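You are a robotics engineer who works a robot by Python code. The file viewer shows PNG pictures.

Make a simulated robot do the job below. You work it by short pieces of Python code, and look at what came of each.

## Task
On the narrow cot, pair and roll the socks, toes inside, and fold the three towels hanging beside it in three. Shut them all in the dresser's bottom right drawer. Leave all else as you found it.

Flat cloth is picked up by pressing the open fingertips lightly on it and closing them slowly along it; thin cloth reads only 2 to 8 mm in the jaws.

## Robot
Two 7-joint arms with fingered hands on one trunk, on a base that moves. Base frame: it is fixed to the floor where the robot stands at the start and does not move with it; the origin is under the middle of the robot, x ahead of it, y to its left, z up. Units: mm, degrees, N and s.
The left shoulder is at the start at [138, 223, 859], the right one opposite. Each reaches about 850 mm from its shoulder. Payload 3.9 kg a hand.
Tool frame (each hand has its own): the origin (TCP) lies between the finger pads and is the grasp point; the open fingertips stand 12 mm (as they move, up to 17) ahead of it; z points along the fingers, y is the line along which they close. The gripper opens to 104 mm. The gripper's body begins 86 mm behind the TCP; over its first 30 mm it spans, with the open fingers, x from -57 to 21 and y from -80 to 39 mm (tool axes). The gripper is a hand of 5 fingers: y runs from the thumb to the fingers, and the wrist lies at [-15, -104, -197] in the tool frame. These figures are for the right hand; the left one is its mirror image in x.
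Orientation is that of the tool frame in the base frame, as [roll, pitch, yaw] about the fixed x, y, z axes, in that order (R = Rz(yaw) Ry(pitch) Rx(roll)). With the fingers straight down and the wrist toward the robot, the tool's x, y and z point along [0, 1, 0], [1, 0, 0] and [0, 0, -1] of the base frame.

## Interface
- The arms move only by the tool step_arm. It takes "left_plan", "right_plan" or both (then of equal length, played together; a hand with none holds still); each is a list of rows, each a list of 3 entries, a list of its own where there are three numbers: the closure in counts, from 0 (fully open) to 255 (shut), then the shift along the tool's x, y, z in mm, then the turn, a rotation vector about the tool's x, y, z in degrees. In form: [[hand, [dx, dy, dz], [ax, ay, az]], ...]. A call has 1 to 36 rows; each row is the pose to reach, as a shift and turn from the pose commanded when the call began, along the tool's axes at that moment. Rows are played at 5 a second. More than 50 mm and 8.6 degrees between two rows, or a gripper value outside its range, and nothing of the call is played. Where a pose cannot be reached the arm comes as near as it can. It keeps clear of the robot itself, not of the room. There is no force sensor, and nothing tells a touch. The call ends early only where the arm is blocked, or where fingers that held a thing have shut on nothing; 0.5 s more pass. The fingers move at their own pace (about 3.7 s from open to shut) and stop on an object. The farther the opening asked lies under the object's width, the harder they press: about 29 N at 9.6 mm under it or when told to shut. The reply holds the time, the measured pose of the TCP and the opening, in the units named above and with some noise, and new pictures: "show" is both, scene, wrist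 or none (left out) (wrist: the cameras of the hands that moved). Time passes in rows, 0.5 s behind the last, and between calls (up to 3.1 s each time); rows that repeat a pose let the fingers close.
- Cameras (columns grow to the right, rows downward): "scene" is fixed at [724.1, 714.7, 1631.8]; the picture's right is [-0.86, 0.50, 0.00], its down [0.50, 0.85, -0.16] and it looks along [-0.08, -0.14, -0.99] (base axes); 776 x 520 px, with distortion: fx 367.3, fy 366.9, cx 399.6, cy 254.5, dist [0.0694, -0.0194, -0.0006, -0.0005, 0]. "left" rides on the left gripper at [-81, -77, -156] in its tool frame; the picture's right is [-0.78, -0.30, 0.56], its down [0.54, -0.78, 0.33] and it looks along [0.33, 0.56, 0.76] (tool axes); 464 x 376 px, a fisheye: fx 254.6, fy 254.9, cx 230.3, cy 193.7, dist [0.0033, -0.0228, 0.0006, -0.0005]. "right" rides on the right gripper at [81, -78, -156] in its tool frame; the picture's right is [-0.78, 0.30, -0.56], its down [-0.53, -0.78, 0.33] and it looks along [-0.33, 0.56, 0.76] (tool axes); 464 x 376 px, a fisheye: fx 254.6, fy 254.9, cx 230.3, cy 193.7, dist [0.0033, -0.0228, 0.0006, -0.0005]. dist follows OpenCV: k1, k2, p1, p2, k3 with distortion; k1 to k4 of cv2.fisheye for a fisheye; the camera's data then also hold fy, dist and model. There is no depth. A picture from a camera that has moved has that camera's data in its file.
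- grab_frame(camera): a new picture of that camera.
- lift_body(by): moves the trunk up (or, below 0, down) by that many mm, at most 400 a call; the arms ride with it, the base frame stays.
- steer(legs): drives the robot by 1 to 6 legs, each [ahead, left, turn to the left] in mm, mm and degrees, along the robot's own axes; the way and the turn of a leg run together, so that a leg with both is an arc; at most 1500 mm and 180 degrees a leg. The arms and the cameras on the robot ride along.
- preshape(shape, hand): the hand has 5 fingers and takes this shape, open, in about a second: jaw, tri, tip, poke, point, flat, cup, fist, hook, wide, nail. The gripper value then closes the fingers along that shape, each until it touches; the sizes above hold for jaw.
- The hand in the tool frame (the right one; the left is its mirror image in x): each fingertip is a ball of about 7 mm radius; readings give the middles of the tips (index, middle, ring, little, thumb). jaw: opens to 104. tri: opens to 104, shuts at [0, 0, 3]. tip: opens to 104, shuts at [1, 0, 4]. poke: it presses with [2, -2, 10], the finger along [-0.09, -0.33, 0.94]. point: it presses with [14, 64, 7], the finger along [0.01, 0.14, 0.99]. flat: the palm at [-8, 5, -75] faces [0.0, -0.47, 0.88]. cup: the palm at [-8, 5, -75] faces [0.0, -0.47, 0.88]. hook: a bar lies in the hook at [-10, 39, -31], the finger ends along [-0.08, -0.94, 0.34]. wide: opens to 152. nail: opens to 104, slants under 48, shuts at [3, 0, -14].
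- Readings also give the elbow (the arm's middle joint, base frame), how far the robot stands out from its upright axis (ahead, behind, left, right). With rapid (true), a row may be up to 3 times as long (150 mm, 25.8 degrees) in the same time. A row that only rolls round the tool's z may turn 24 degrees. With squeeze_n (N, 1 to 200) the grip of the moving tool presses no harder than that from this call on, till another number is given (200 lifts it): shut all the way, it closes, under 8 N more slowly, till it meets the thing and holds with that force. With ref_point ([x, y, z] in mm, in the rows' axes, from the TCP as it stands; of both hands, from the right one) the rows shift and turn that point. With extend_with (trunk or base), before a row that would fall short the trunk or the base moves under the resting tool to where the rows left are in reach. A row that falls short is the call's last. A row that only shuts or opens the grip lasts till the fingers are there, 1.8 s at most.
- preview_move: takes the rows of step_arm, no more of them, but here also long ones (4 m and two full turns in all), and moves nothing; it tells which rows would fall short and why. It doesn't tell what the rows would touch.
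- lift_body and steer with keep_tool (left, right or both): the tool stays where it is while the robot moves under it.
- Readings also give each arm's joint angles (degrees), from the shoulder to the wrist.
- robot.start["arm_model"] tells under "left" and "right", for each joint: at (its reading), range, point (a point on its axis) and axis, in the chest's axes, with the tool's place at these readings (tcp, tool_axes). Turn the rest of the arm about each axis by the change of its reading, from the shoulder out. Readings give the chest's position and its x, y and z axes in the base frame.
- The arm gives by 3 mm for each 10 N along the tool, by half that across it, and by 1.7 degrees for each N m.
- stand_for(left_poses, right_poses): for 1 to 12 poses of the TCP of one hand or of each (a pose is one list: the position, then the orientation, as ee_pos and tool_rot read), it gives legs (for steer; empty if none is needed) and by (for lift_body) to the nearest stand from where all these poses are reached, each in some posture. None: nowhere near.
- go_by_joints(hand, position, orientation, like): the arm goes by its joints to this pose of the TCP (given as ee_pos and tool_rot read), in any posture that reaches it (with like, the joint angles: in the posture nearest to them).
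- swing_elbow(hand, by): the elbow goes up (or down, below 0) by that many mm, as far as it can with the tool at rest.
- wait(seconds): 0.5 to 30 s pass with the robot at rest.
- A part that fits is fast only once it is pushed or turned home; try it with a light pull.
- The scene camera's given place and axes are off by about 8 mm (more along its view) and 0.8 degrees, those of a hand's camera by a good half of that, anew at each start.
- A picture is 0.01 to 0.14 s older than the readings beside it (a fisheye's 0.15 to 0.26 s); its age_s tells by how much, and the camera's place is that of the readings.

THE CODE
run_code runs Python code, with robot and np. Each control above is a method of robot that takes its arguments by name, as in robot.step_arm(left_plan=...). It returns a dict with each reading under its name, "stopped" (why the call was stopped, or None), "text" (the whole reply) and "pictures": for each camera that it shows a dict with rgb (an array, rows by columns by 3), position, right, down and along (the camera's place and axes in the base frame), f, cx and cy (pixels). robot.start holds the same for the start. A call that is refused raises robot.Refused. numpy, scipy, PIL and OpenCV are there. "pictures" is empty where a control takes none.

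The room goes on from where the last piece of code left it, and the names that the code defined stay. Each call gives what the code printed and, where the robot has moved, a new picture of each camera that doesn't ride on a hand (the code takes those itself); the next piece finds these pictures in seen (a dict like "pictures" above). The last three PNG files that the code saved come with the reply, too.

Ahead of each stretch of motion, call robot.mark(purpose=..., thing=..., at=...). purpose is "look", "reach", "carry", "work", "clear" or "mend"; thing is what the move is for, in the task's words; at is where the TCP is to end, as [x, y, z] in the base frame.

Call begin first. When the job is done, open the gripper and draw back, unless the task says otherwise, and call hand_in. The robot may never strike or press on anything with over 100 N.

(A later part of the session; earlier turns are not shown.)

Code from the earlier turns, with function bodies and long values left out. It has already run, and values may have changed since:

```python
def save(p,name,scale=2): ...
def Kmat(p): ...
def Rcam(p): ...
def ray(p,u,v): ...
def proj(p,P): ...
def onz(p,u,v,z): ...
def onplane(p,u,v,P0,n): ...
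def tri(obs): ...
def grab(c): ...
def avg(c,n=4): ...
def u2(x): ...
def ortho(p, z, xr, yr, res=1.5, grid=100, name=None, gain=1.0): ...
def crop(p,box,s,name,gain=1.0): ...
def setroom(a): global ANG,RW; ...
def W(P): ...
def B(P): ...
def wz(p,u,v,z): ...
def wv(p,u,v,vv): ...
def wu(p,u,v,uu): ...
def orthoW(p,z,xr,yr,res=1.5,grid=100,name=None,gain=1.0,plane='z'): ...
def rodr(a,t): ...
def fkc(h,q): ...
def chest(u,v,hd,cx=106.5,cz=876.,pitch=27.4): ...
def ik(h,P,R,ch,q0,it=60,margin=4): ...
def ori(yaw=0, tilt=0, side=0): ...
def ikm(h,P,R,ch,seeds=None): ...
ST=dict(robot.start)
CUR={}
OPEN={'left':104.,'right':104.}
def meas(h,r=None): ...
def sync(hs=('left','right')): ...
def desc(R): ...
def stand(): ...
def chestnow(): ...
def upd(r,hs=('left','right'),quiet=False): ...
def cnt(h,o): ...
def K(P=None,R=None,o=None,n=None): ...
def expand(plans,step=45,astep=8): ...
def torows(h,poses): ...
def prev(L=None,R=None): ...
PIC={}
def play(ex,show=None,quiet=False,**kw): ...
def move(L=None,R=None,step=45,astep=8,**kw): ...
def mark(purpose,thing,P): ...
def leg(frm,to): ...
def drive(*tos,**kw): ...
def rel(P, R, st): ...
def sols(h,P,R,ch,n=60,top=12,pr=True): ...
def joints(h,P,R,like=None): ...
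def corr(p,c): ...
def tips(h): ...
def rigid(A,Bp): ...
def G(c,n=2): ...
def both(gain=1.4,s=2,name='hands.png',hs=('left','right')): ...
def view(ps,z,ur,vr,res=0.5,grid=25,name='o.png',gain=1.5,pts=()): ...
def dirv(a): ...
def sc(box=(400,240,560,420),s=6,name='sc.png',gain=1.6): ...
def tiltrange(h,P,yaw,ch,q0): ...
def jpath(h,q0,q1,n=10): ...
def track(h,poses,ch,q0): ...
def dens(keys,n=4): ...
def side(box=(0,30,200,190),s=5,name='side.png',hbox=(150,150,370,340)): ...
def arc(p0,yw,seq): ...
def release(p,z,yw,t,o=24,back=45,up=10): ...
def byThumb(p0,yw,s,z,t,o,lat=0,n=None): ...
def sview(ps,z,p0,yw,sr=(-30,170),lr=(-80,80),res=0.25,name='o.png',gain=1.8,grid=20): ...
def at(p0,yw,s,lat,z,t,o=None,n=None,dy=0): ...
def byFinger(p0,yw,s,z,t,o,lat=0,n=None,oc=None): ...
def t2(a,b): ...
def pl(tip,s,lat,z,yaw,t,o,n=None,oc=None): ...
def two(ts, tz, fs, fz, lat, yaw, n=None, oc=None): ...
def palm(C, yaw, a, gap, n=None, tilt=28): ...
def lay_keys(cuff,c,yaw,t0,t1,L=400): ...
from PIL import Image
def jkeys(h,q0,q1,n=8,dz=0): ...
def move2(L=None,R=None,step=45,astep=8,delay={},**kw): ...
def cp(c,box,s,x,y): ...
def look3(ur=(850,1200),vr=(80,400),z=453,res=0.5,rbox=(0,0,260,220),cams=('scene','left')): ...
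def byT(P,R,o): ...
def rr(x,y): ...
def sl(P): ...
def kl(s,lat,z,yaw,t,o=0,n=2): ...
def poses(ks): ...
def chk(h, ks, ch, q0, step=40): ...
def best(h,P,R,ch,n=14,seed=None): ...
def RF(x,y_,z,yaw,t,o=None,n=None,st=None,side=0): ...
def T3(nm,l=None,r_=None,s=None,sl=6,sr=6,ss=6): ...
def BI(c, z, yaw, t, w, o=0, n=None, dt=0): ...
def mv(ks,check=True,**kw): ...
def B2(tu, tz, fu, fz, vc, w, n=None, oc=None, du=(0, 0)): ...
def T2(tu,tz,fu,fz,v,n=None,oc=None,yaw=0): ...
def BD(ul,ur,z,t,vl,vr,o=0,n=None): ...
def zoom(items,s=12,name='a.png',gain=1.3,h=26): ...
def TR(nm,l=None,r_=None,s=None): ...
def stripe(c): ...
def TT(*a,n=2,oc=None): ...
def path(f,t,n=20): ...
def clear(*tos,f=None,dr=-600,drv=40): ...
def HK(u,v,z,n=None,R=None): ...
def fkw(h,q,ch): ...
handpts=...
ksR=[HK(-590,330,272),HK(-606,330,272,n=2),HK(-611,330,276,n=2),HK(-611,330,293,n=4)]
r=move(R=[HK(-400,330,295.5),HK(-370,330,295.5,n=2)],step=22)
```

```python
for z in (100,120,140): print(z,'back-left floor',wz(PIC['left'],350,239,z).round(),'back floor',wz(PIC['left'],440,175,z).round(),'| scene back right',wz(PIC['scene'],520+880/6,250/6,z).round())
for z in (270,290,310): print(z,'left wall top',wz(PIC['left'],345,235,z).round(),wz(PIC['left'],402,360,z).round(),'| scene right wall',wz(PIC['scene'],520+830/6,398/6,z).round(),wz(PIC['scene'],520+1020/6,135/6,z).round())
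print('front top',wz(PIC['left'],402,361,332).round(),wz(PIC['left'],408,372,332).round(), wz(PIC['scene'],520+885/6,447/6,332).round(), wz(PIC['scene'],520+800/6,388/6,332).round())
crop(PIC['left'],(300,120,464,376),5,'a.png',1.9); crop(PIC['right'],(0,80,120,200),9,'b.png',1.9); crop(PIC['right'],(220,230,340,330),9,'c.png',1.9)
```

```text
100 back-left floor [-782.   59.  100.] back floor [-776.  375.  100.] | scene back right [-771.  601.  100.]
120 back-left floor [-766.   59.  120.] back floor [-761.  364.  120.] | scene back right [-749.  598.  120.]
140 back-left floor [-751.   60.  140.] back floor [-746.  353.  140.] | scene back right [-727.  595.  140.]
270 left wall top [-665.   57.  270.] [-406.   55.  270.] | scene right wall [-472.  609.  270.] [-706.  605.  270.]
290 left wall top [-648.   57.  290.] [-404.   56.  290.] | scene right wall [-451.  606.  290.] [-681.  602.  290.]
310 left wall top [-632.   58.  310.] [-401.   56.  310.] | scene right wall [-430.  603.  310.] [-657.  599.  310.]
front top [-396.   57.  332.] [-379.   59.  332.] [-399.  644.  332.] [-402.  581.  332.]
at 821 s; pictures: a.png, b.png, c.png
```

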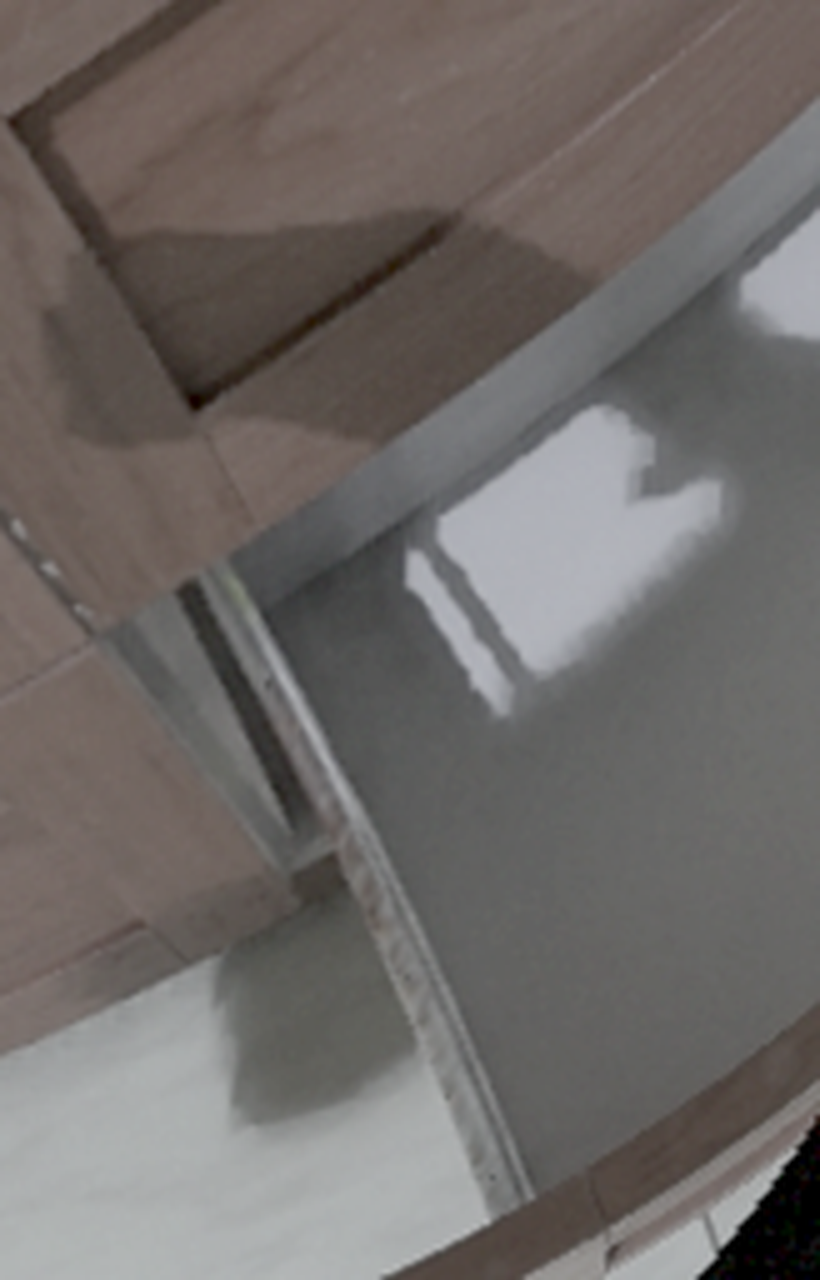

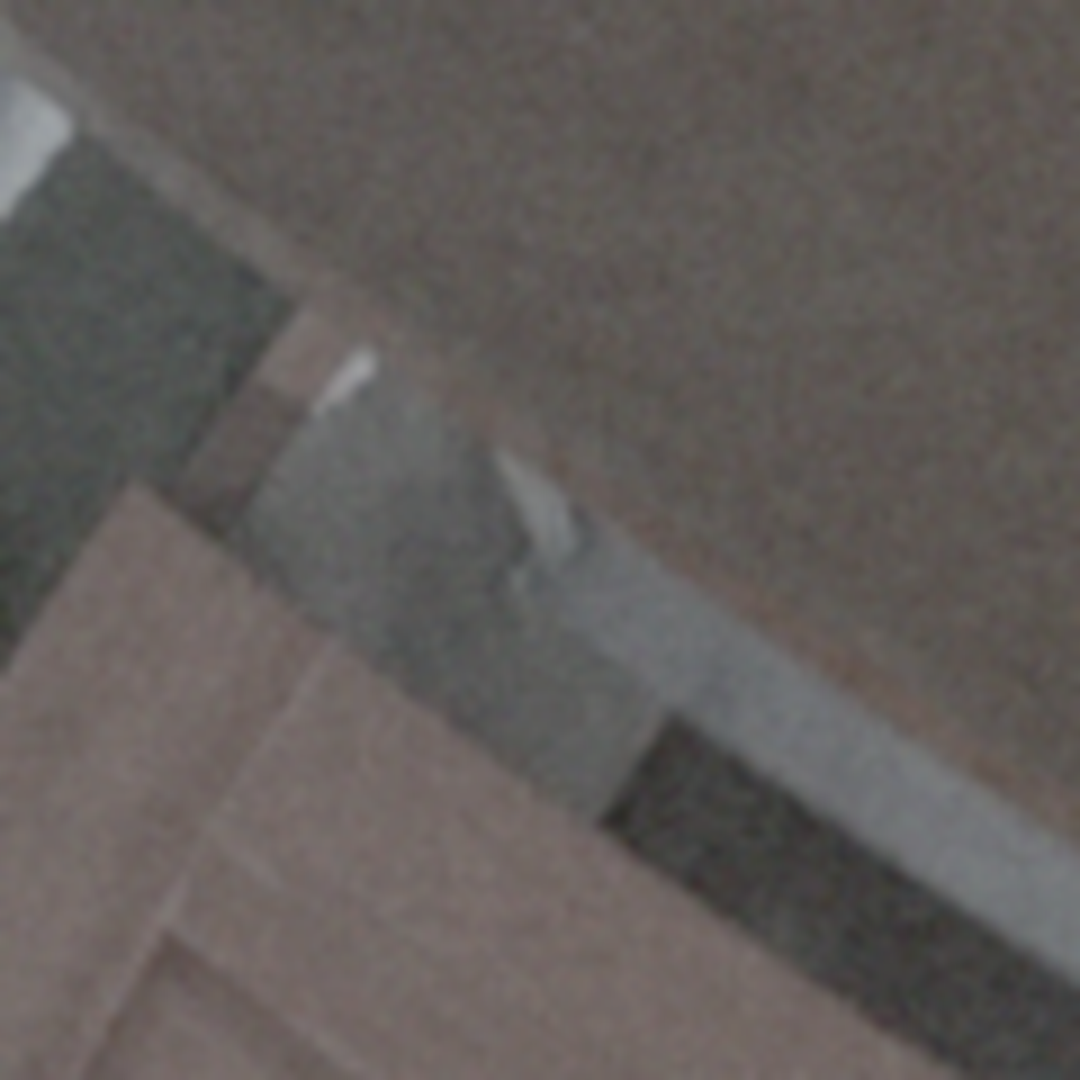

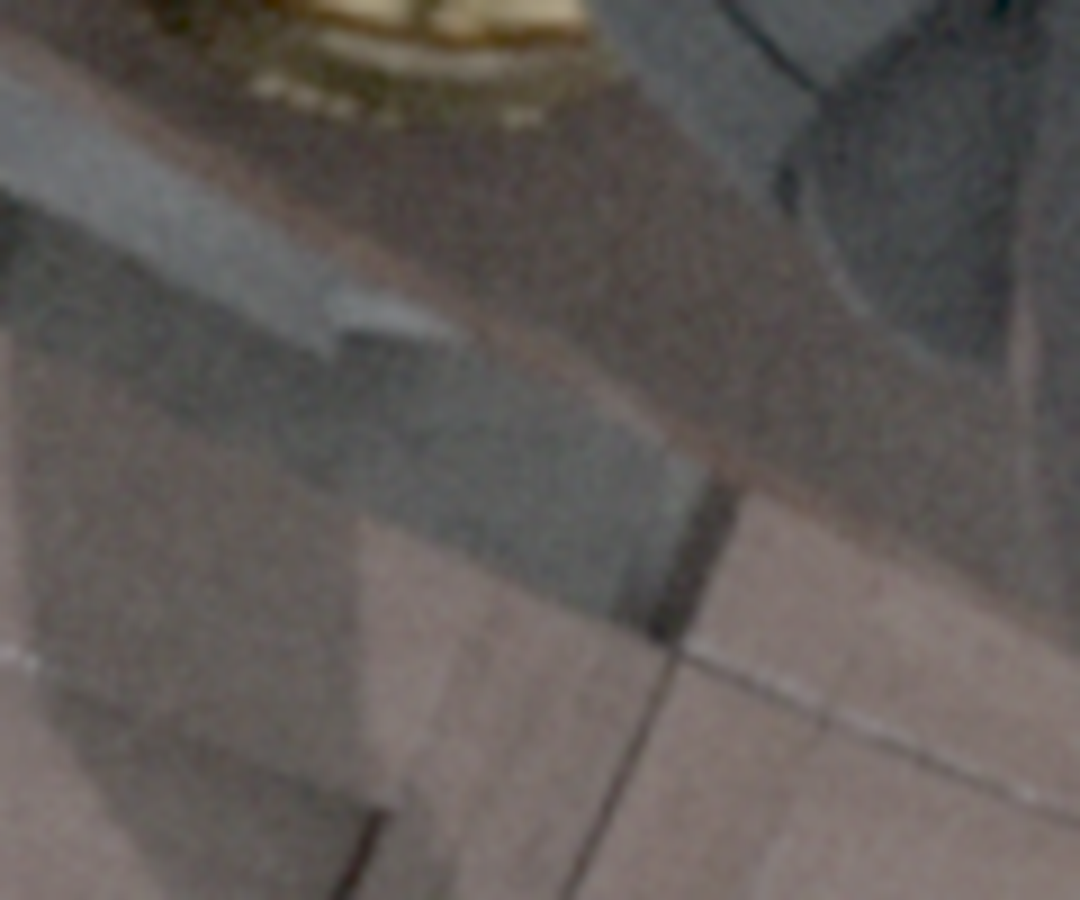

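```python
for u in (-335,-308):
    r=move(R=[HK(u,330,295.5,n=4)])
    e=meas('right')[0]-CUR['right'][0]; print(e,r['right_fingertips'])
    if e[0]<-4 or r['right_fingertips'][1][2]>-7: break
for c in ('left','right','scene'): PIC[c]=G(c,4)
both(gain=1.9); crop(PIC['scene'],(520,0,740,130),6,'s.png',2.0)
```

```text
t=822.5 stand=[ -20.8  122.  -181.5] chestz=874.8
 right: P=[-337.5  340.1  333.7] err=[-1.4  0.2  0.9] yaw0 z[-0.96, -0.0, 0.26] open=39.9 elbow=[ 19. 473. 609.] q=[-10, 26, -36, 90, 68, 44, 132]
[-1.4  0.2  0.9] [[7.9, 33.4, -16.1], [-10.1, 36.3, -11.1], [-28.7, 31.2, -15.7], [-46.5, 21.3, -30.5], [50.0, 48.7, -42.3]]
t=823.7 stand=[ -20.8  122.  -181.5] chestz=874.8
 right: P=[-310.5  339.6  333.4] err=[-1.4 -0.3  0.6] yaw0 z[-0.96, -0.0, 0.26] open=40.0 elbow=[ 29. 475. 617.] q=[-12, 27, -38, 89, 66, 47, 134]
[-1.4 -0.3  0.6] [[8.3, 32.5, -17.5], [-10.2, 37.3, -9.9], [-28.4, 30.9, -15.5], [-46.8, 21.4, -30.1], [50.0, 48.7, -42.3]]
at 824 s; pictures: scene, hands.png, s.png
```

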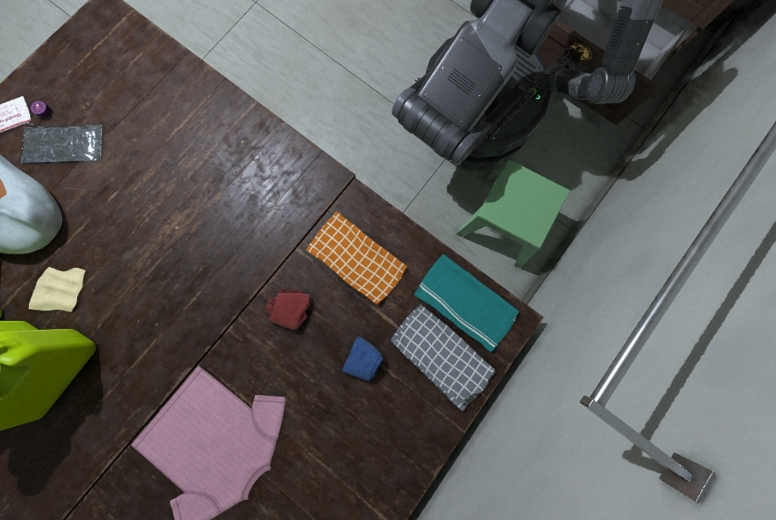

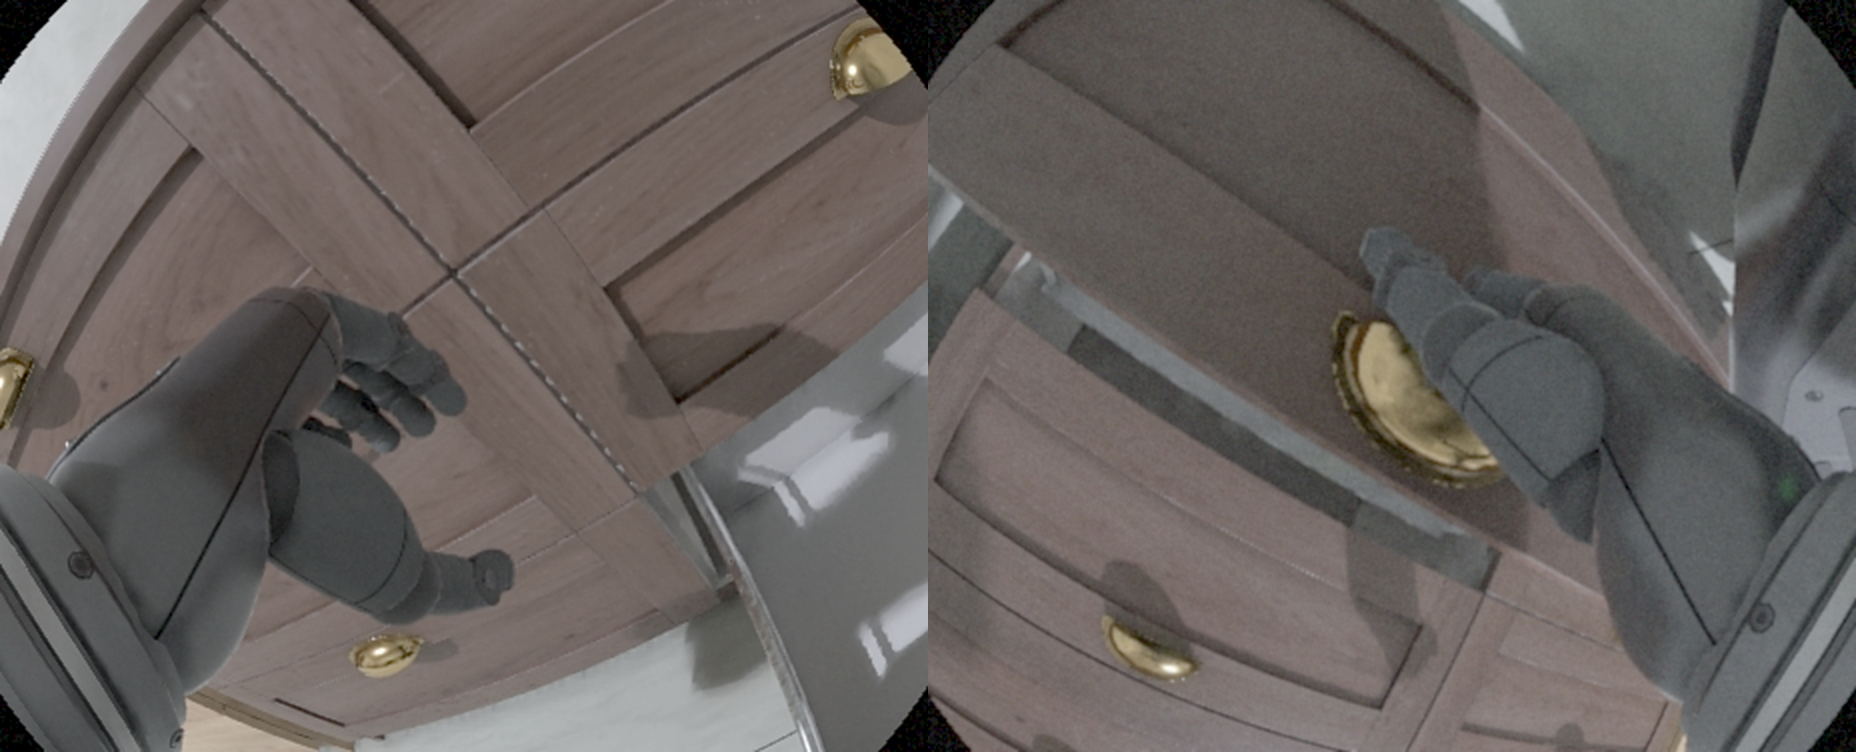

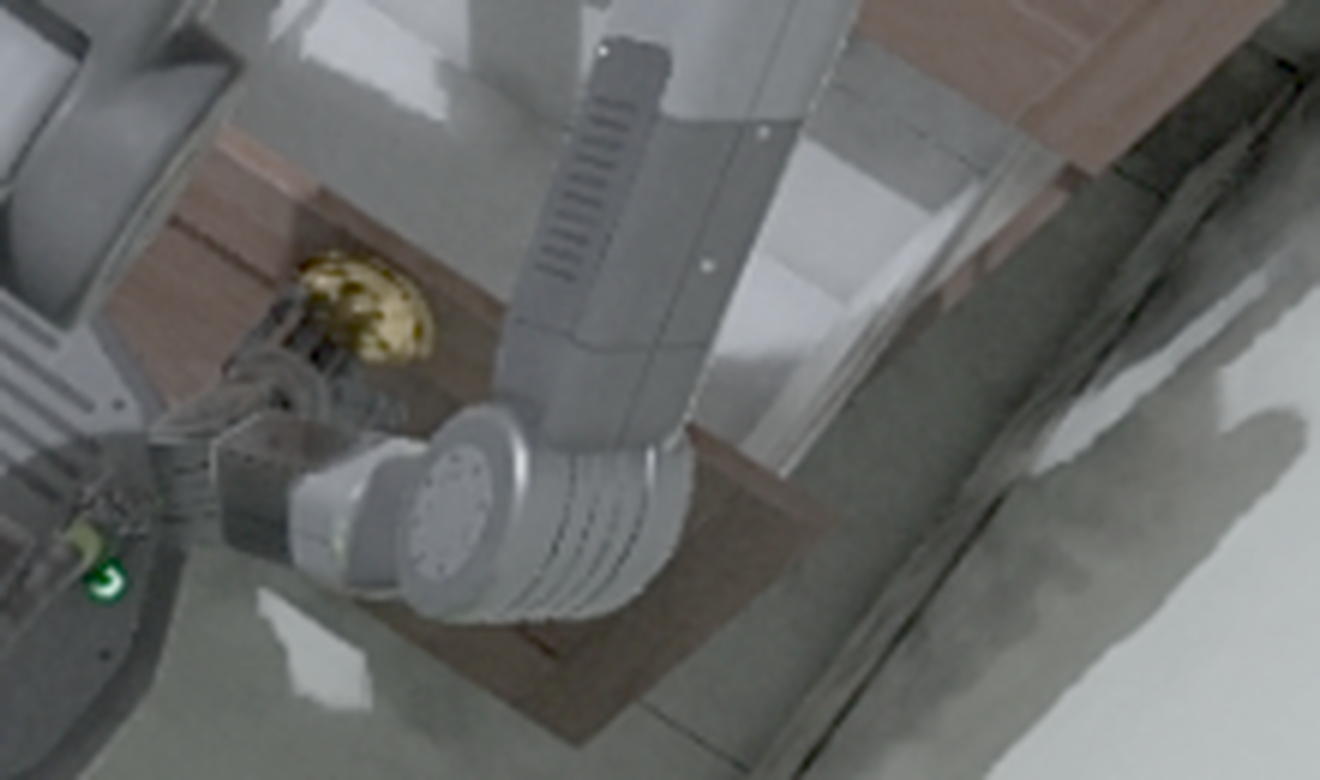

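```python
for c in ('left','scene'): PIC[c]=G(c,8)
rows=[]
for z in (90,130):
    rows.append(np.hstack([np.array(orthoW(PIC[c],z,(-780,-380),(20,420),res=0.7,grid=50,gain=1.8)) for c in ('left','scene')]))
Image.fromarray(np.vstack(rows)).save('a.png')
```

```text
at 824 s; pictures: a.png
```

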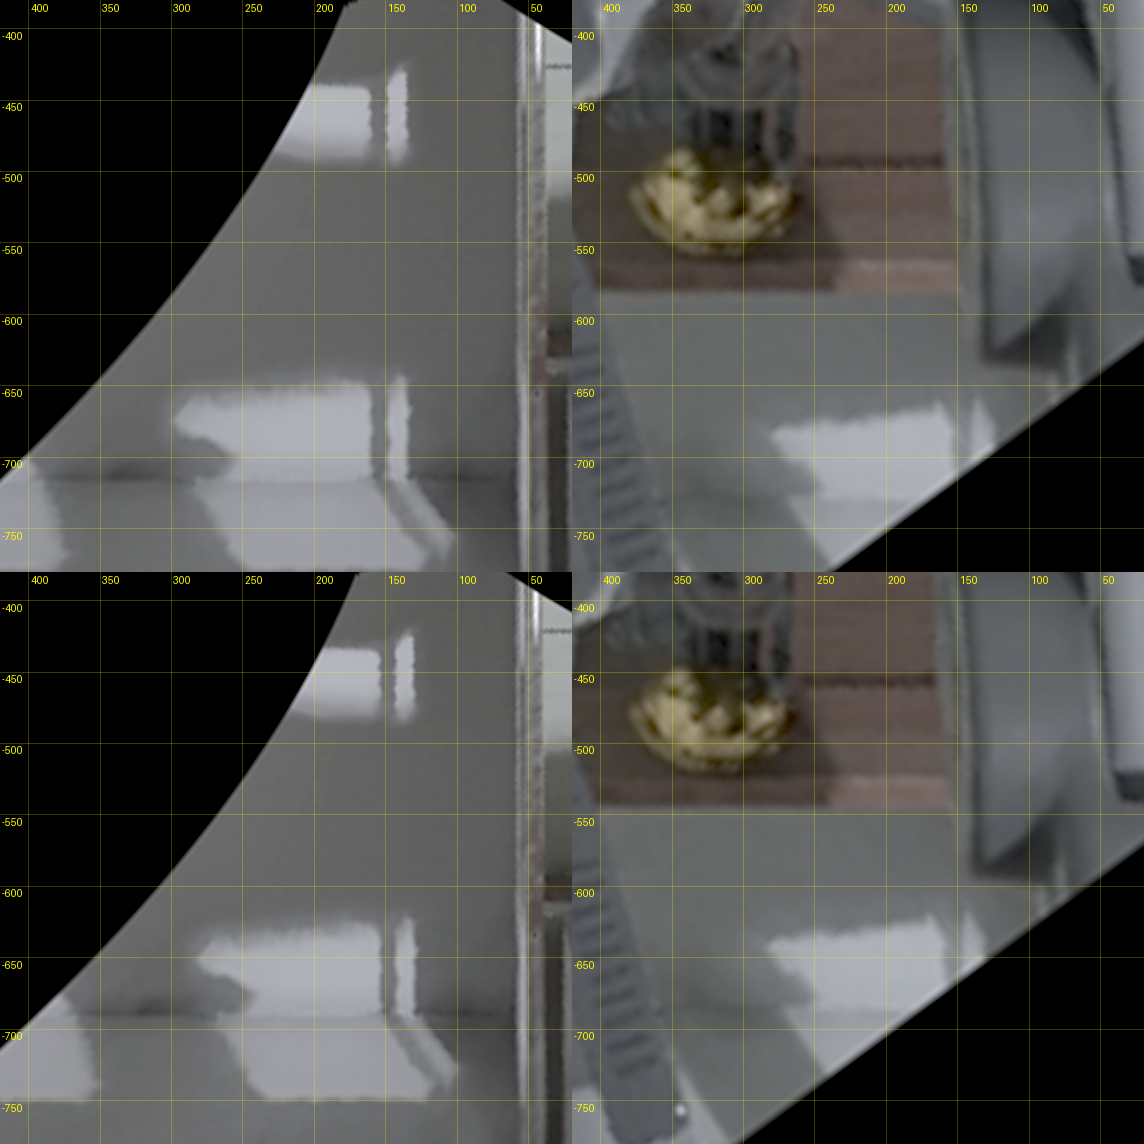

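```python
ch=chestnow(); q0=np.array(ST['right_joint angles'])
un=[HK(-311,330,293,n=1),HK(-310,330,270,n=2),HK(-286,332,270,n=2),HK(-280,338,300,R=ori(0,-100)),HK(-282,345,400,R=ori(0,-92))]
r=prev(R=un)
E,m,ev,qs=chk('right',[K(*CUR['right'])]+un,ch,q0); q1=qs[-1]; print(E,m,q1.round())
kt=RF(470,-140,545,0,25)
for seed in ([50,47,-70,142,-24,-87,76],[25,30,-45,140,-10,-70,60],[10,20,-25,140,-5,-60,50]):
    q,e_,pts=ik('right',kt['P'],kt['R'],ch,seed,it=100); print('sol',q.round(),round(e_,1),pts[3].round())
    for s in np.linspace(0,1,9):
        P,R_,pp=fkw('right',q1+(q-q1)*s,ch); hp=handpts@R_.T+P
        print('   ',P.round(),'min u',hp[:,0].min().round(),'min z',hp[:,2].min().round(),'v',hp[:,1].min().round(),hp[:,1].max().round())
for hd in (180,175,172):
  for cz in (875,855):
    c2=chest(-30,165,hd,cz=cz); out=[]
    for h,v in (('left',128),('right',374)):
        b=best(h,np.array([-508.,v,130]),ori(180,-30),c2,n=6,seed=[60,20,-50,50,30,-80,40]); out.append((round(b[2]),round(-b[1]),b[3].round().tolist()))
    print(hd,cz,out)
```

```text
every row is in reach
right fingertips at the last pose, as now bent (base frame): [[-392.0, 233.0, 403.0], [-392.0, 213.0, 399.0], [-379.0, 199.0, 405.0], [-359.0, 187.0, 414.0], [-385.0, 280.0, 386.0]]
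0 19 [-35.  30. -22. 125.  99.  33.  95.]
sol [ 71.  49. -93. 140. -21. -92.  91.] 8.2 [-302.  583.  688.]
    [-291.  355.  436.] min u -292.0 min z 361.0 v 296.0 455.0
    [-347.  231.  502.] min u -354.0 min z 420.0 v 196.0 398.0
    [-338.  130.  554.] min u -386.0 min z 472.0 v 114.0 329.0
    [-299.   70.  565.] min u -374.0 min z 482.0 v 59.0 260.0
    [-271.   54.  535.] min u -354.0 min z 465.0 v 48.0 204.0
    [-281.   80.  489.] min u -357.0 min z 451.0 v 69.0 172.0
    [-336.  133.  461.] min u -417.0 min z 446.0 v 102.0 211.0
    [-417.  202.  475.] min u -489.0 min z 477.0 v 149.0 272.0
    [-492.  272.  539.] min u -543.0 min z 557.0 v 167.0 331.0
sol [ 45.  45. -66. 140. -26. -85.  74.] 8.2 [-228.  568.  628.]
    [-291.  355.  436.] min u -292.0 min z 361.0 v 296.0 455.0
    [-343.  252.  495.] min u -350.0 min z 414.0 v 218.0 411.0
    [-343.  164.  538.] min u -386.0 min z 459.0 v 149.0 353.0
    [-320.  106.  548.] min u -389.0 min z 466.0 v 101.0 290.0
    [-303.   86.  525.] min u -381.0 min z 458.0 v 85.0 235.0
    [-316.  102.  490.] min u -391.0 min z 453.0 v 100.0 199.0
    [-363.  145.  469.] min u -441.0 min z 455.0 v 121.0 226.0
    [-430.  206.  483.] min u -499.0 min z 487.0 v 158.0 279.0
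    [-492.  272.  539.] min u -543.0 min z 557.0 v 167.0 331.0
sol [ 26.  35. -44. 140. -28. -76.  56.] 8.3 [-153.  521.  579.]
    [-291.  355.  436.] min u -292.0 min z 361.0 v 296.0 455.0
    [-340.  269.  491.] min u -348.0 min z 410.0 v 236.0 419.0
    [-350.  192.  531.] min u -387.0 min z 452.0 v 178.0 368.0
    [-339.  137.  542.] min u -401.0 min z 461.0 v 137.0 310.0
    [-333.  112.  527.] min u -402.0 min z 462.0 v 115.0 256.0
    [-348.  118.  500.] min u -421.0 min z 464.0 v 121.0 216.0
    [-388.  153.  483.] min u -461.0 min z 470.0 v 135.0 236.0
    [-442.  207.  494.] min u -507.0 min z 501.0 v 163.0 282.0
    [-492.  272.  539.] min u -543.0 min z 557.0 v 167.0 331.0
180 875 [(4, 7, [57.0, -16.0, 2.0, 9.0, -27.0, -35.0, 27.0]), (0, 34, [51.0, 14.0, -51.0, 36.0, 34.0, -41.0, 23.0])]
180 855 [(0, 18, [55.0, -5.0, -58.0, 29.0, 21.0, -46.0, 41.0]), (0, 44, [55.0, 21.0, -68.0, 46.0, 42.0, -43.0, 34.0])]
175 875 [(0, 21, [54.0, -2.0, -55.0, 27.0, 22.0, -42.0, 42.0]), (0, 24, [56.0, 6.0, -53.0, 26.0, 34.0, -39.0, 17.0])]
175 855 [(0, 29, [57.0, 6.0, -75.0, 40.0, 34.0, -46.0, 53.0]), (0, 34, [53.0, 11.0, -53.0, 39.0, 32.0, -46.0, 23.0])]
172 875 [(0, 26, [51.0, 3.0, -54.0, 34.0, 22.0, -44.0, 44.0]), (0, 11, [60.0, -1.0, -52.0, 13.0, 36.0, -35.0, 11.0])]
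172 855 [(0, 30, [49.0, 7.0, -54.0, 45.0, 21.0, -50.0, 47.0]), (0, 30, [56.0, 7.0, -54.0, 34.0, 32.0, -45.0, 21.0])]
at 824 s; pictures: scene
```

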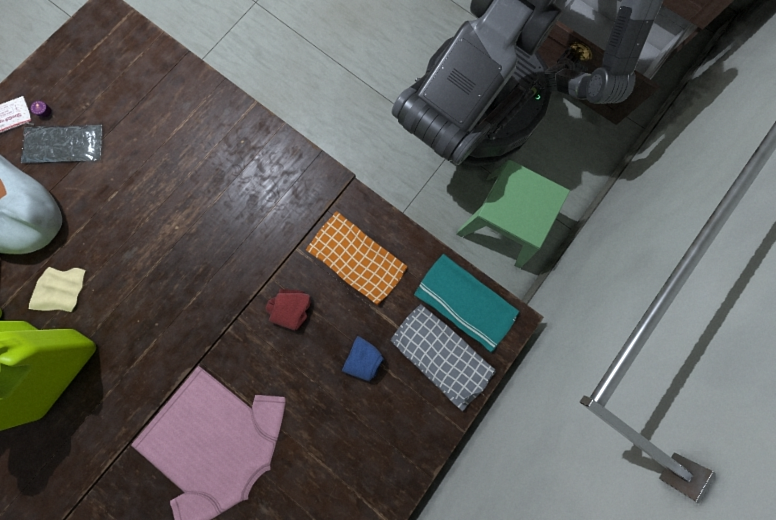

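```python
kt=RF(480,-140,540,0,25)
mark('clear','bottom right drawer',kt['P'])
r=move(R=un,step=35)
if not r.get('bad'):
    q,e_,pts=ik('right',kt['P'],kt['R'],chestnow(),[26,35,-44,140,-28,-76,56],it=100,margin=1); print(q.round(),e_)
    r=joints('right',kt['P'],kt['R'],like=q)
    r=robot.preshape(shape='jaw',hand='right'); OPEN['right']=104; upd(r,['right'])
    for c in ('left','right','scene'): PIC[c]=G(c,8)
    both(gain=1.7)
```

```text
t=826.2 stand=[ -20.8  122.  -181.5] chestz=874.6
 right: P=[-291.7  354.2  436.4] err=[-0.3 -0.7  0.2] yaw0 z[-1.0, -0.0, 0.03] open=40.0 elbow=[ 92. 507. 710.] q=[-35, 33, -24, 125, 99, 35, 96]
[ 27.  35. -43. 140. -25. -76.  56.] 0.2062411465403775
t=830.2 stand=[ -20.8  122.  -181.5] chestz=874.0
 right: P=[-497.3  274.1  539.9] err=[-0.3 -0.2 -0.1] yaw179 z[-0.42, 0.01, -0.91] open=40.0 elbow=[-160.  529.  586.] q=[27, 37, -44, 140, -25, -76, 57]
t=831.1 stand=[ -20.8  122.  -181.5] chestz=874.0
 right: P=[-497.1  274.1  539.7] err=[-0.1 -0.2 -0.3] yaw179 z[-0.42, 0.01, -0.91] open=94.9 elbow=[-160.  529.  586.] q=[27, 37, -44, 140, -25, -76, 57]
at 847 s; pictures: scene, hands.png
```

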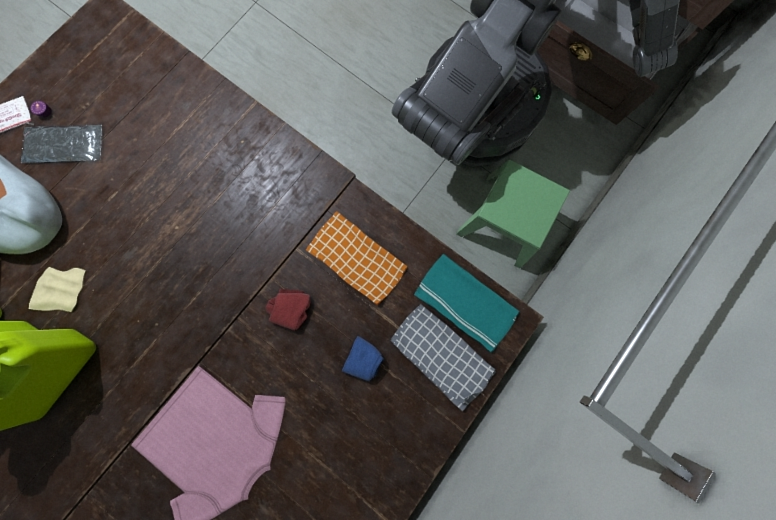

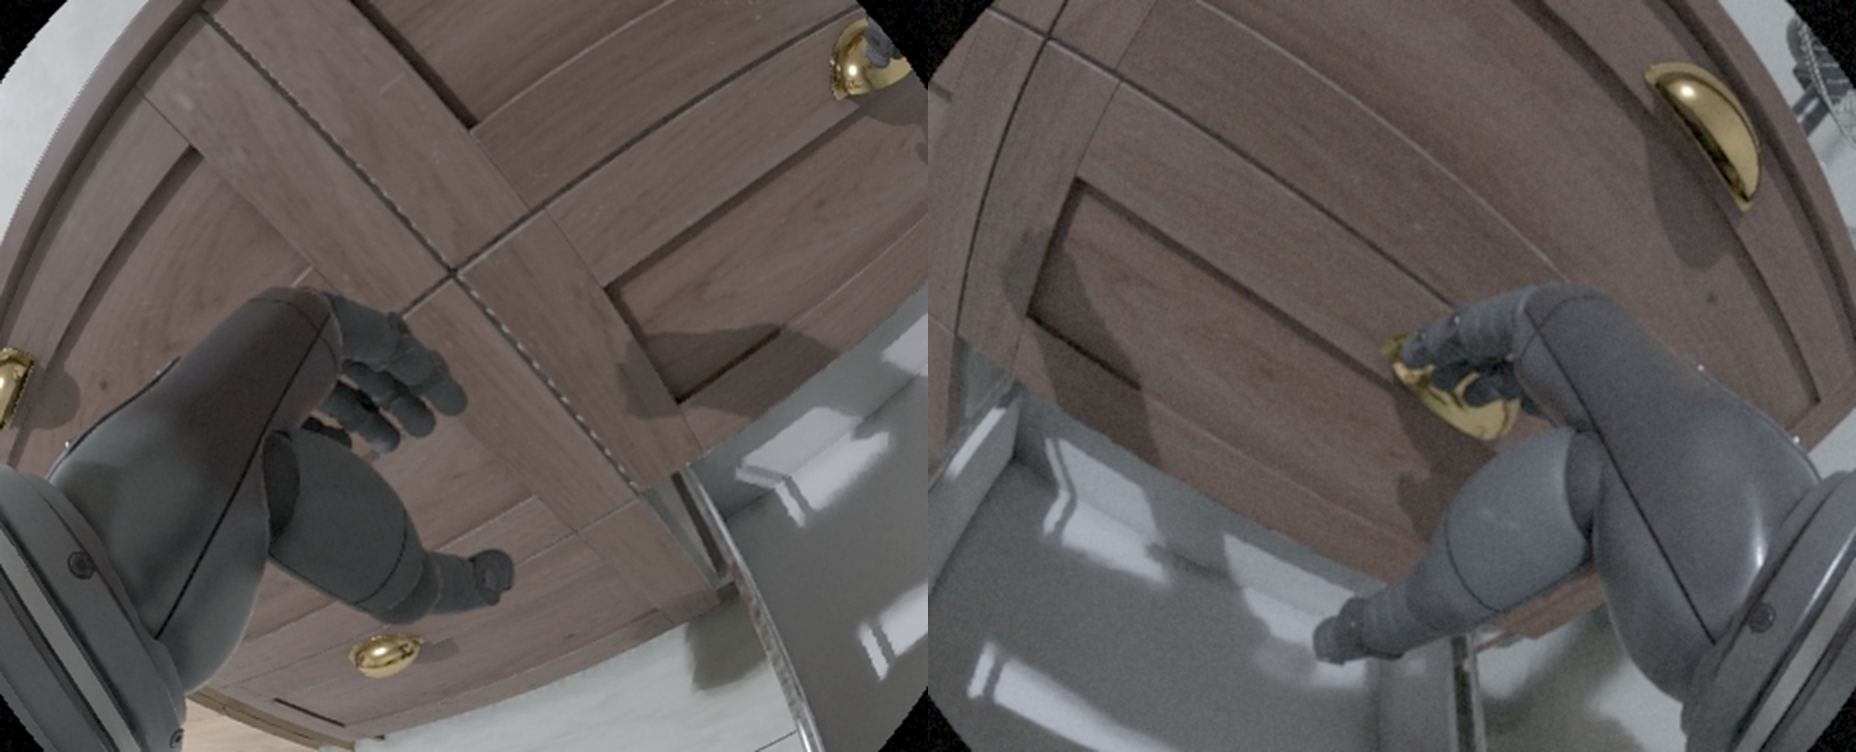

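```python
rows=[]
for z in (90,120):
    rows.append(np.hstack([np.array(orthoW(PIC[c],z,(-760,-400),(20,360),res=0.6,grid=50,gain=1.8)) for c in ('left','right')]))
Image.fromarray(np.vstack(rows)).save('a.png')
Image.fromarray(np.array(orthoW(PIC['right'],105,(-780,-380),(20,680),res=0.6,grid=50,gain=1.8))).save('b.png')
```

```text
at 847 s; pictures: a.png, b.png
```

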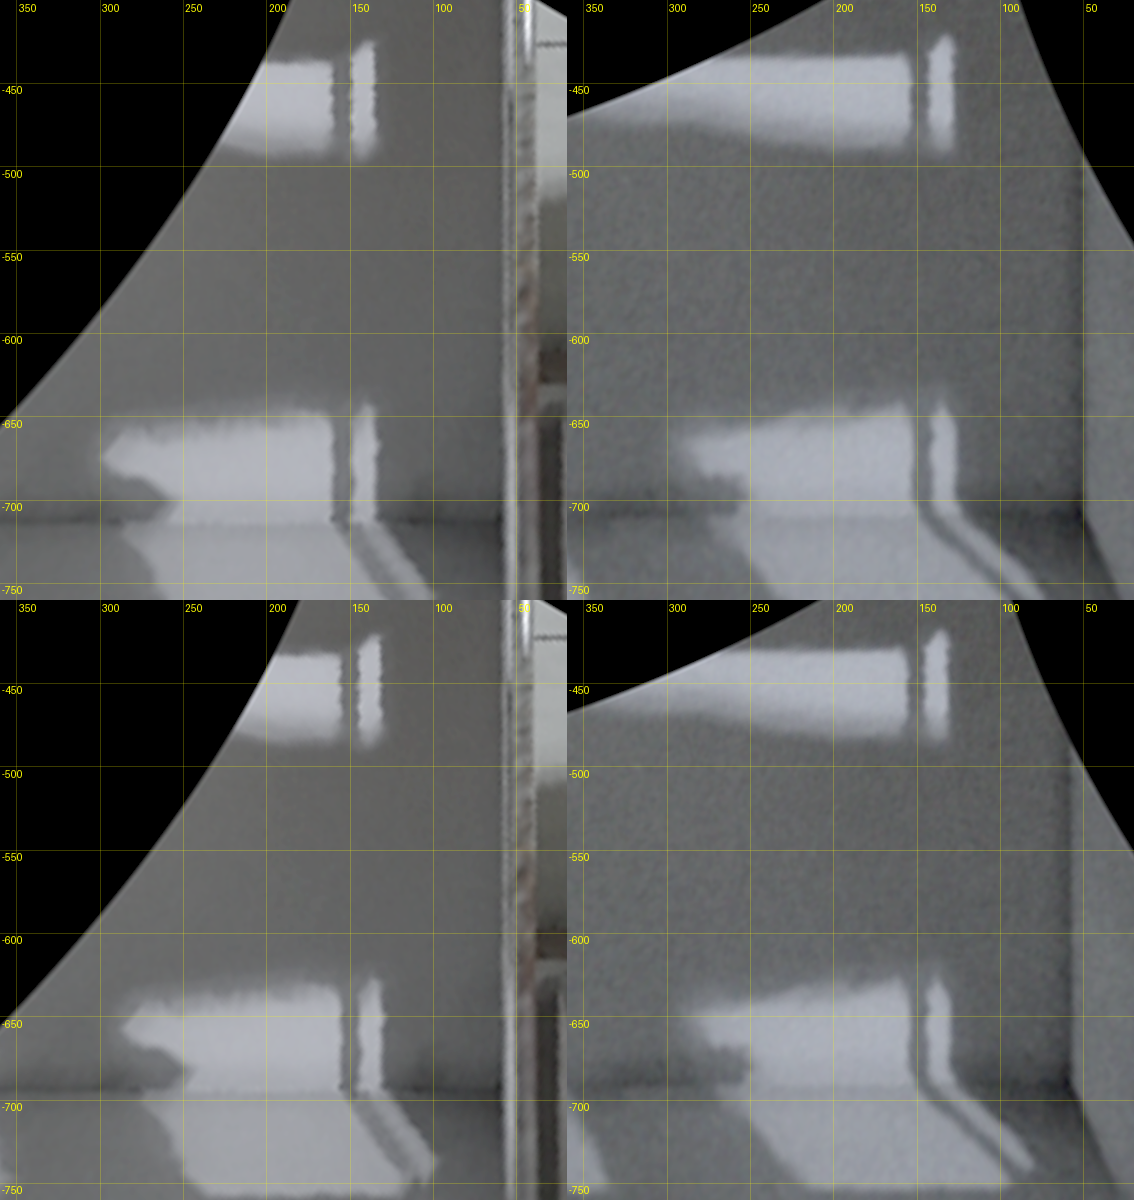

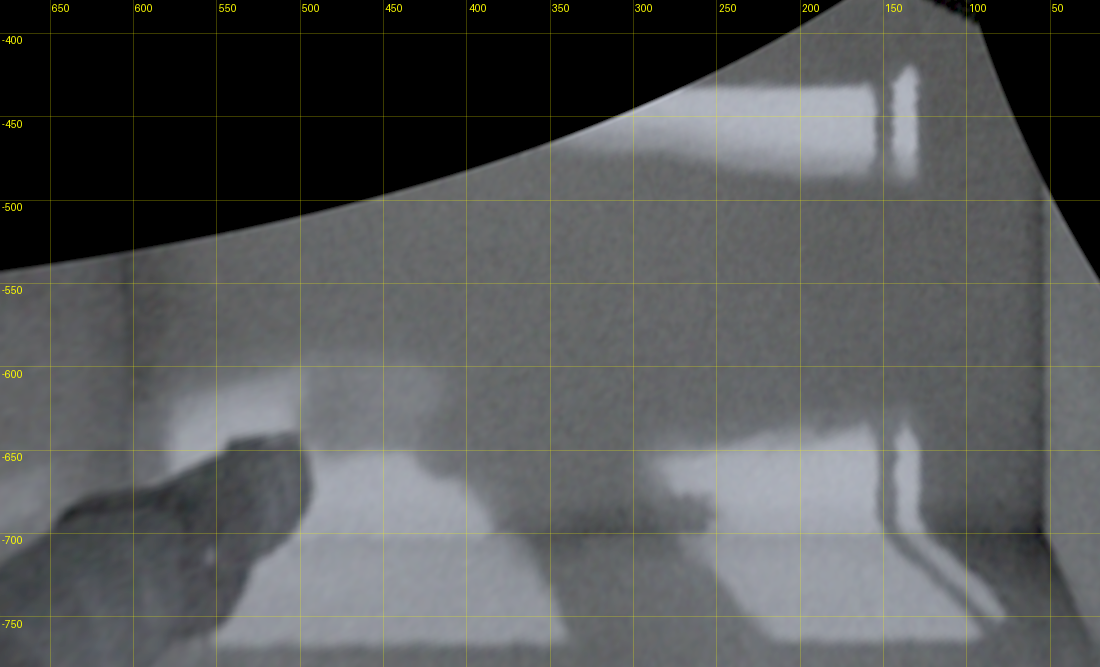

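```python
clear((50,-50,80),(303,48,8),dr=-319,drv=12); clear((55,-35,85),(303,48,8),dr=-319,drv=12)
mark('reach','orange towel',(868,54,463))
r=drive((52,-45,82),(303,48,8))
for c in ('left','right','scene'): PIC[c]=G(c,4)
view([PIC['scene']],458,(620,1050),(-20,420),res=0.5,grid=50); both()
```

```text
stool gap 30 drawer gap 33 hip-drawer 62 hip u -157.0 420.0 hip v -473.0 111.0
stool gap 24 drawer gap 33 hip-drawer 64 hip u -149.0 420.0 hip v -463.0 111.0
t=855.3 stand=[304.1  38.8   7.6] chestz=874.0
 left: P=[751.4 241.7 544.6] err=[0. 0. 0.] yaw8 z[0.42, 0.05, -0.91] open=54.6 elbow=[496. 526. 655.] q=[56, 48, -77, 142, -23, -90, 81]
 right: P=[801.  -38.2 539.4] err=[0. 0. 0.] yaw8 z[0.42, 0.06, -0.91] open=95.2 elbow=[ 509. -344.  586.] q=[27, 37, -44, 140, -25, -76, 57]
at 865 s; pictures: scene, o.png, hands.png
```

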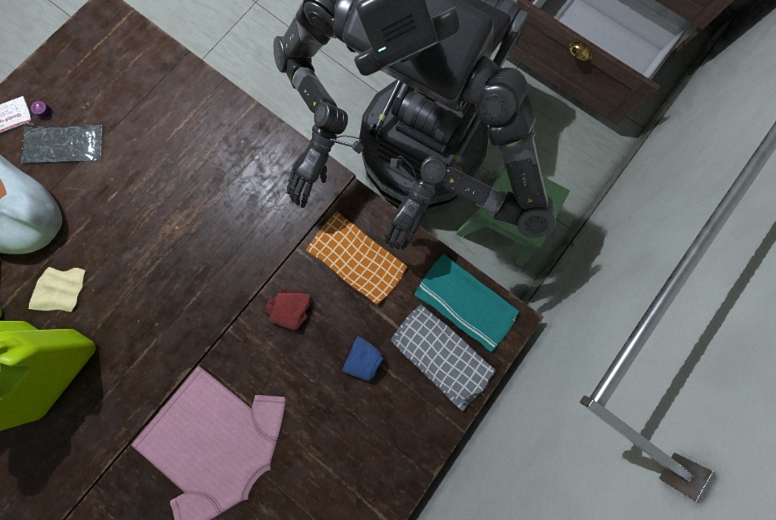

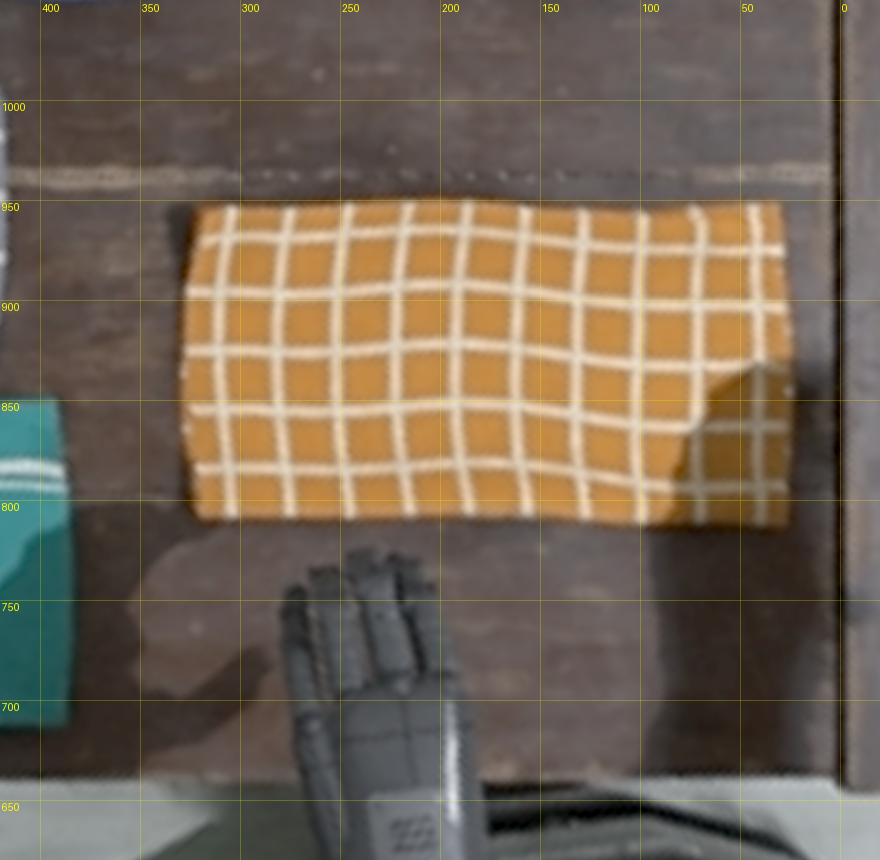

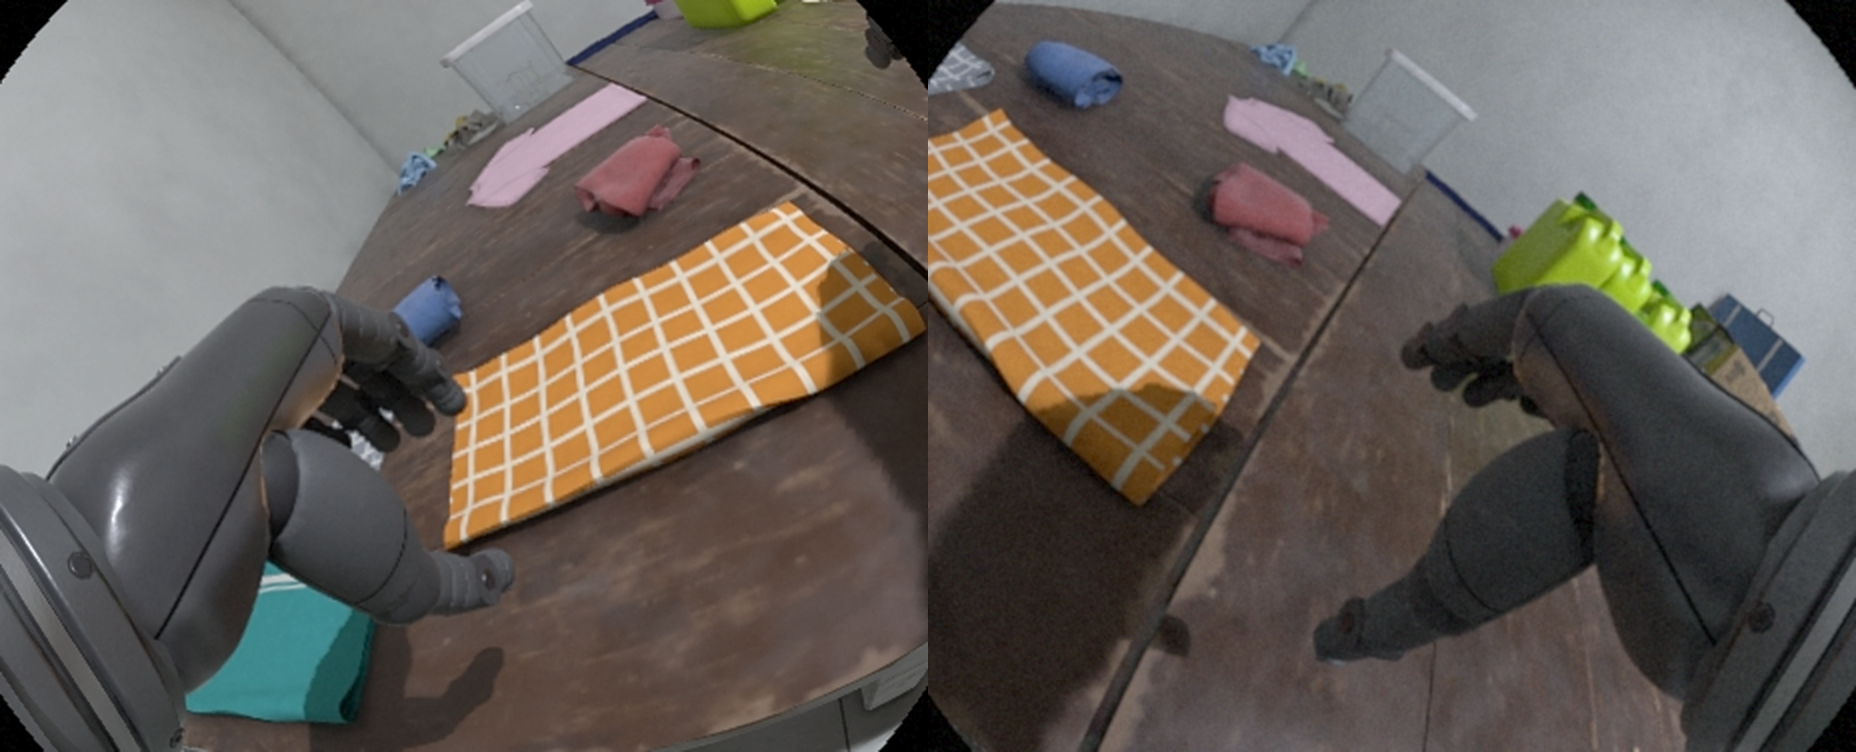

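```python
Rp=ori(4,1)
A=[(K((860,285,490),ori(5,6),54),K((865,62,490),ori(5,6),54,6)),(K((876,288,470),Rp,54),K((873,68,470),Rp,54,2)),(K((876,288,463.3),Rp,54,2),K((873,68,463.3),Rp,54,2))]
Bk=[(K((714,288,463.3),Rp,54),K((715,68,463.3),Rp,54))]
C=[(K((712,289,490),ori(3,6),54,2),K((713,66,490),ori(3,6),54,2)),B2(610,478,668,505,177,121),B2(604,436,652,484,177,123)]
r=prev(L=[k[0] for k in A+Bk+C],R=[k[1] for k in A+Bk+C])
if 'every row' in r['text']:
    r=mv(A,check=False)
    mark('carry','orange towel',(715,68,463))
    r=mv(Bk,check=False,step=22)
    PIC['scene']=G('scene',4); view([PIC['scene']],456,(580,900),(-20,420),res=0.5,grid=25); both()
```

```text
left hand would fall short: row 14 (row 14: joint 4 at its end (1 is at the shoulder); short by 50.0 mm and 13.0 degrees; another posture of the arm reaches the last pose; with extend_with the robot looks for a place from which the rows are in reach)
left fingertips at the last pose, as now bent (base frame): [[494.0, 518.0, 485.0], [488.0, 534.0, 485.0], [479.0, 547.0, 487.0], [467.0, 559.0, 497.0], [445.0, 506.0, 434.0]]
right fingertips at the last pose, as now bent (base frame): [[597.0, 308.0, 503.0], [604.0, 291.0, 502.0], [608.0, 276.0, 504.0], [600.0, 255.0, 517.0], [522.0, 270.0, 420.0]]
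at 868 s; pictures: scene
```

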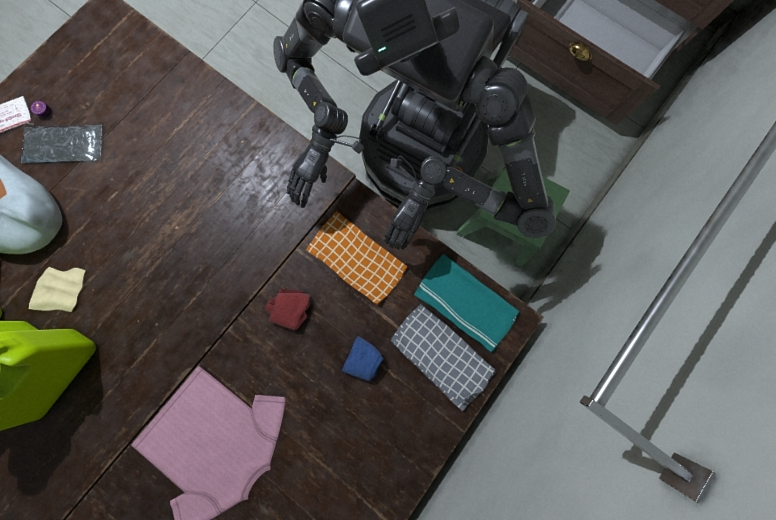

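```python
C=[B2(682,468,747,486,177,113,n=2),B2(660,484,710,526,177,117),B2(610,478,652,528,177,121),B2(604,436,650,486,177,123)]
r=prev(L=[k[0] for k in A+Bk+C],R=[k[1] for k in A+Bk+C])
if 'every row' in r['text']:
    r=mv(A,check=False)
    mark('carry','orange towel',(715,68,463))
    r=mv(Bk,check=False,step=22)
    PIC['scene']=G('scene',4); view([PIC['scene']],456,(580,900),(-20,420),res=0.5,grid=25); both()
```

```text
every row is in reach
left fingertips at the last pose, as now bent (base frame): [[493.0, 517.0, 487.0], [486.0, 533.0, 487.0], [477.0, 547.0, 489.0], [464.0, 559.0, 499.0], [445.0, 506.0, 434.0]]
right fingertips at the last pose, as now bent (base frame): [[594.0, 307.0, 506.0], [602.0, 290.0, 505.0], [606.0, 275.0, 507.0], [597.0, 254.0, 519.0], [523.0, 270.0, 419.0]]
t=872.4 stand=[304.1  38.8   7.6] chestz=874.5
 left: P=[876.2 288.2 464. ] err=[0.2 0.2 0.7] yaw4 z[0.02, 0.0, -1.0] open=54.0 elbow=[561. 517. 687.] q=[72, 44, -69, 108, 24, -67, 62]
 right: P=[873.   68.1 464.4] err=[0.  0.1 1.1] yaw4 z[0.02, 0.0, -1.0] open=53.4 elbow=[ 617. -202.  566.] q=[51, 13, -47, 107, -4, -89, 51]
t=874.6 stand=[304.1  38.8   7.6] chestz=874.2
 left: P=[714.  288.6 464. ] err=[0.  0.6 0.7] yaw4 z[0.02, 0.0, -1.0] open=53.9 elbow=[470. 564. 702.] q=[58, 60, -74, 136, 7, -74, 77]
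 right: P=[715.5  68.4 464.1] err=[0.5 0.4 0.8] yaw4 z[0.02, 0.0, -1.0] open=54.2 elbow=[ 529. -222.  539.] q=[35, 15, -60, 128, -21, -100, 58]
at 875 s; pictures: scene, o.png, hands.png
```

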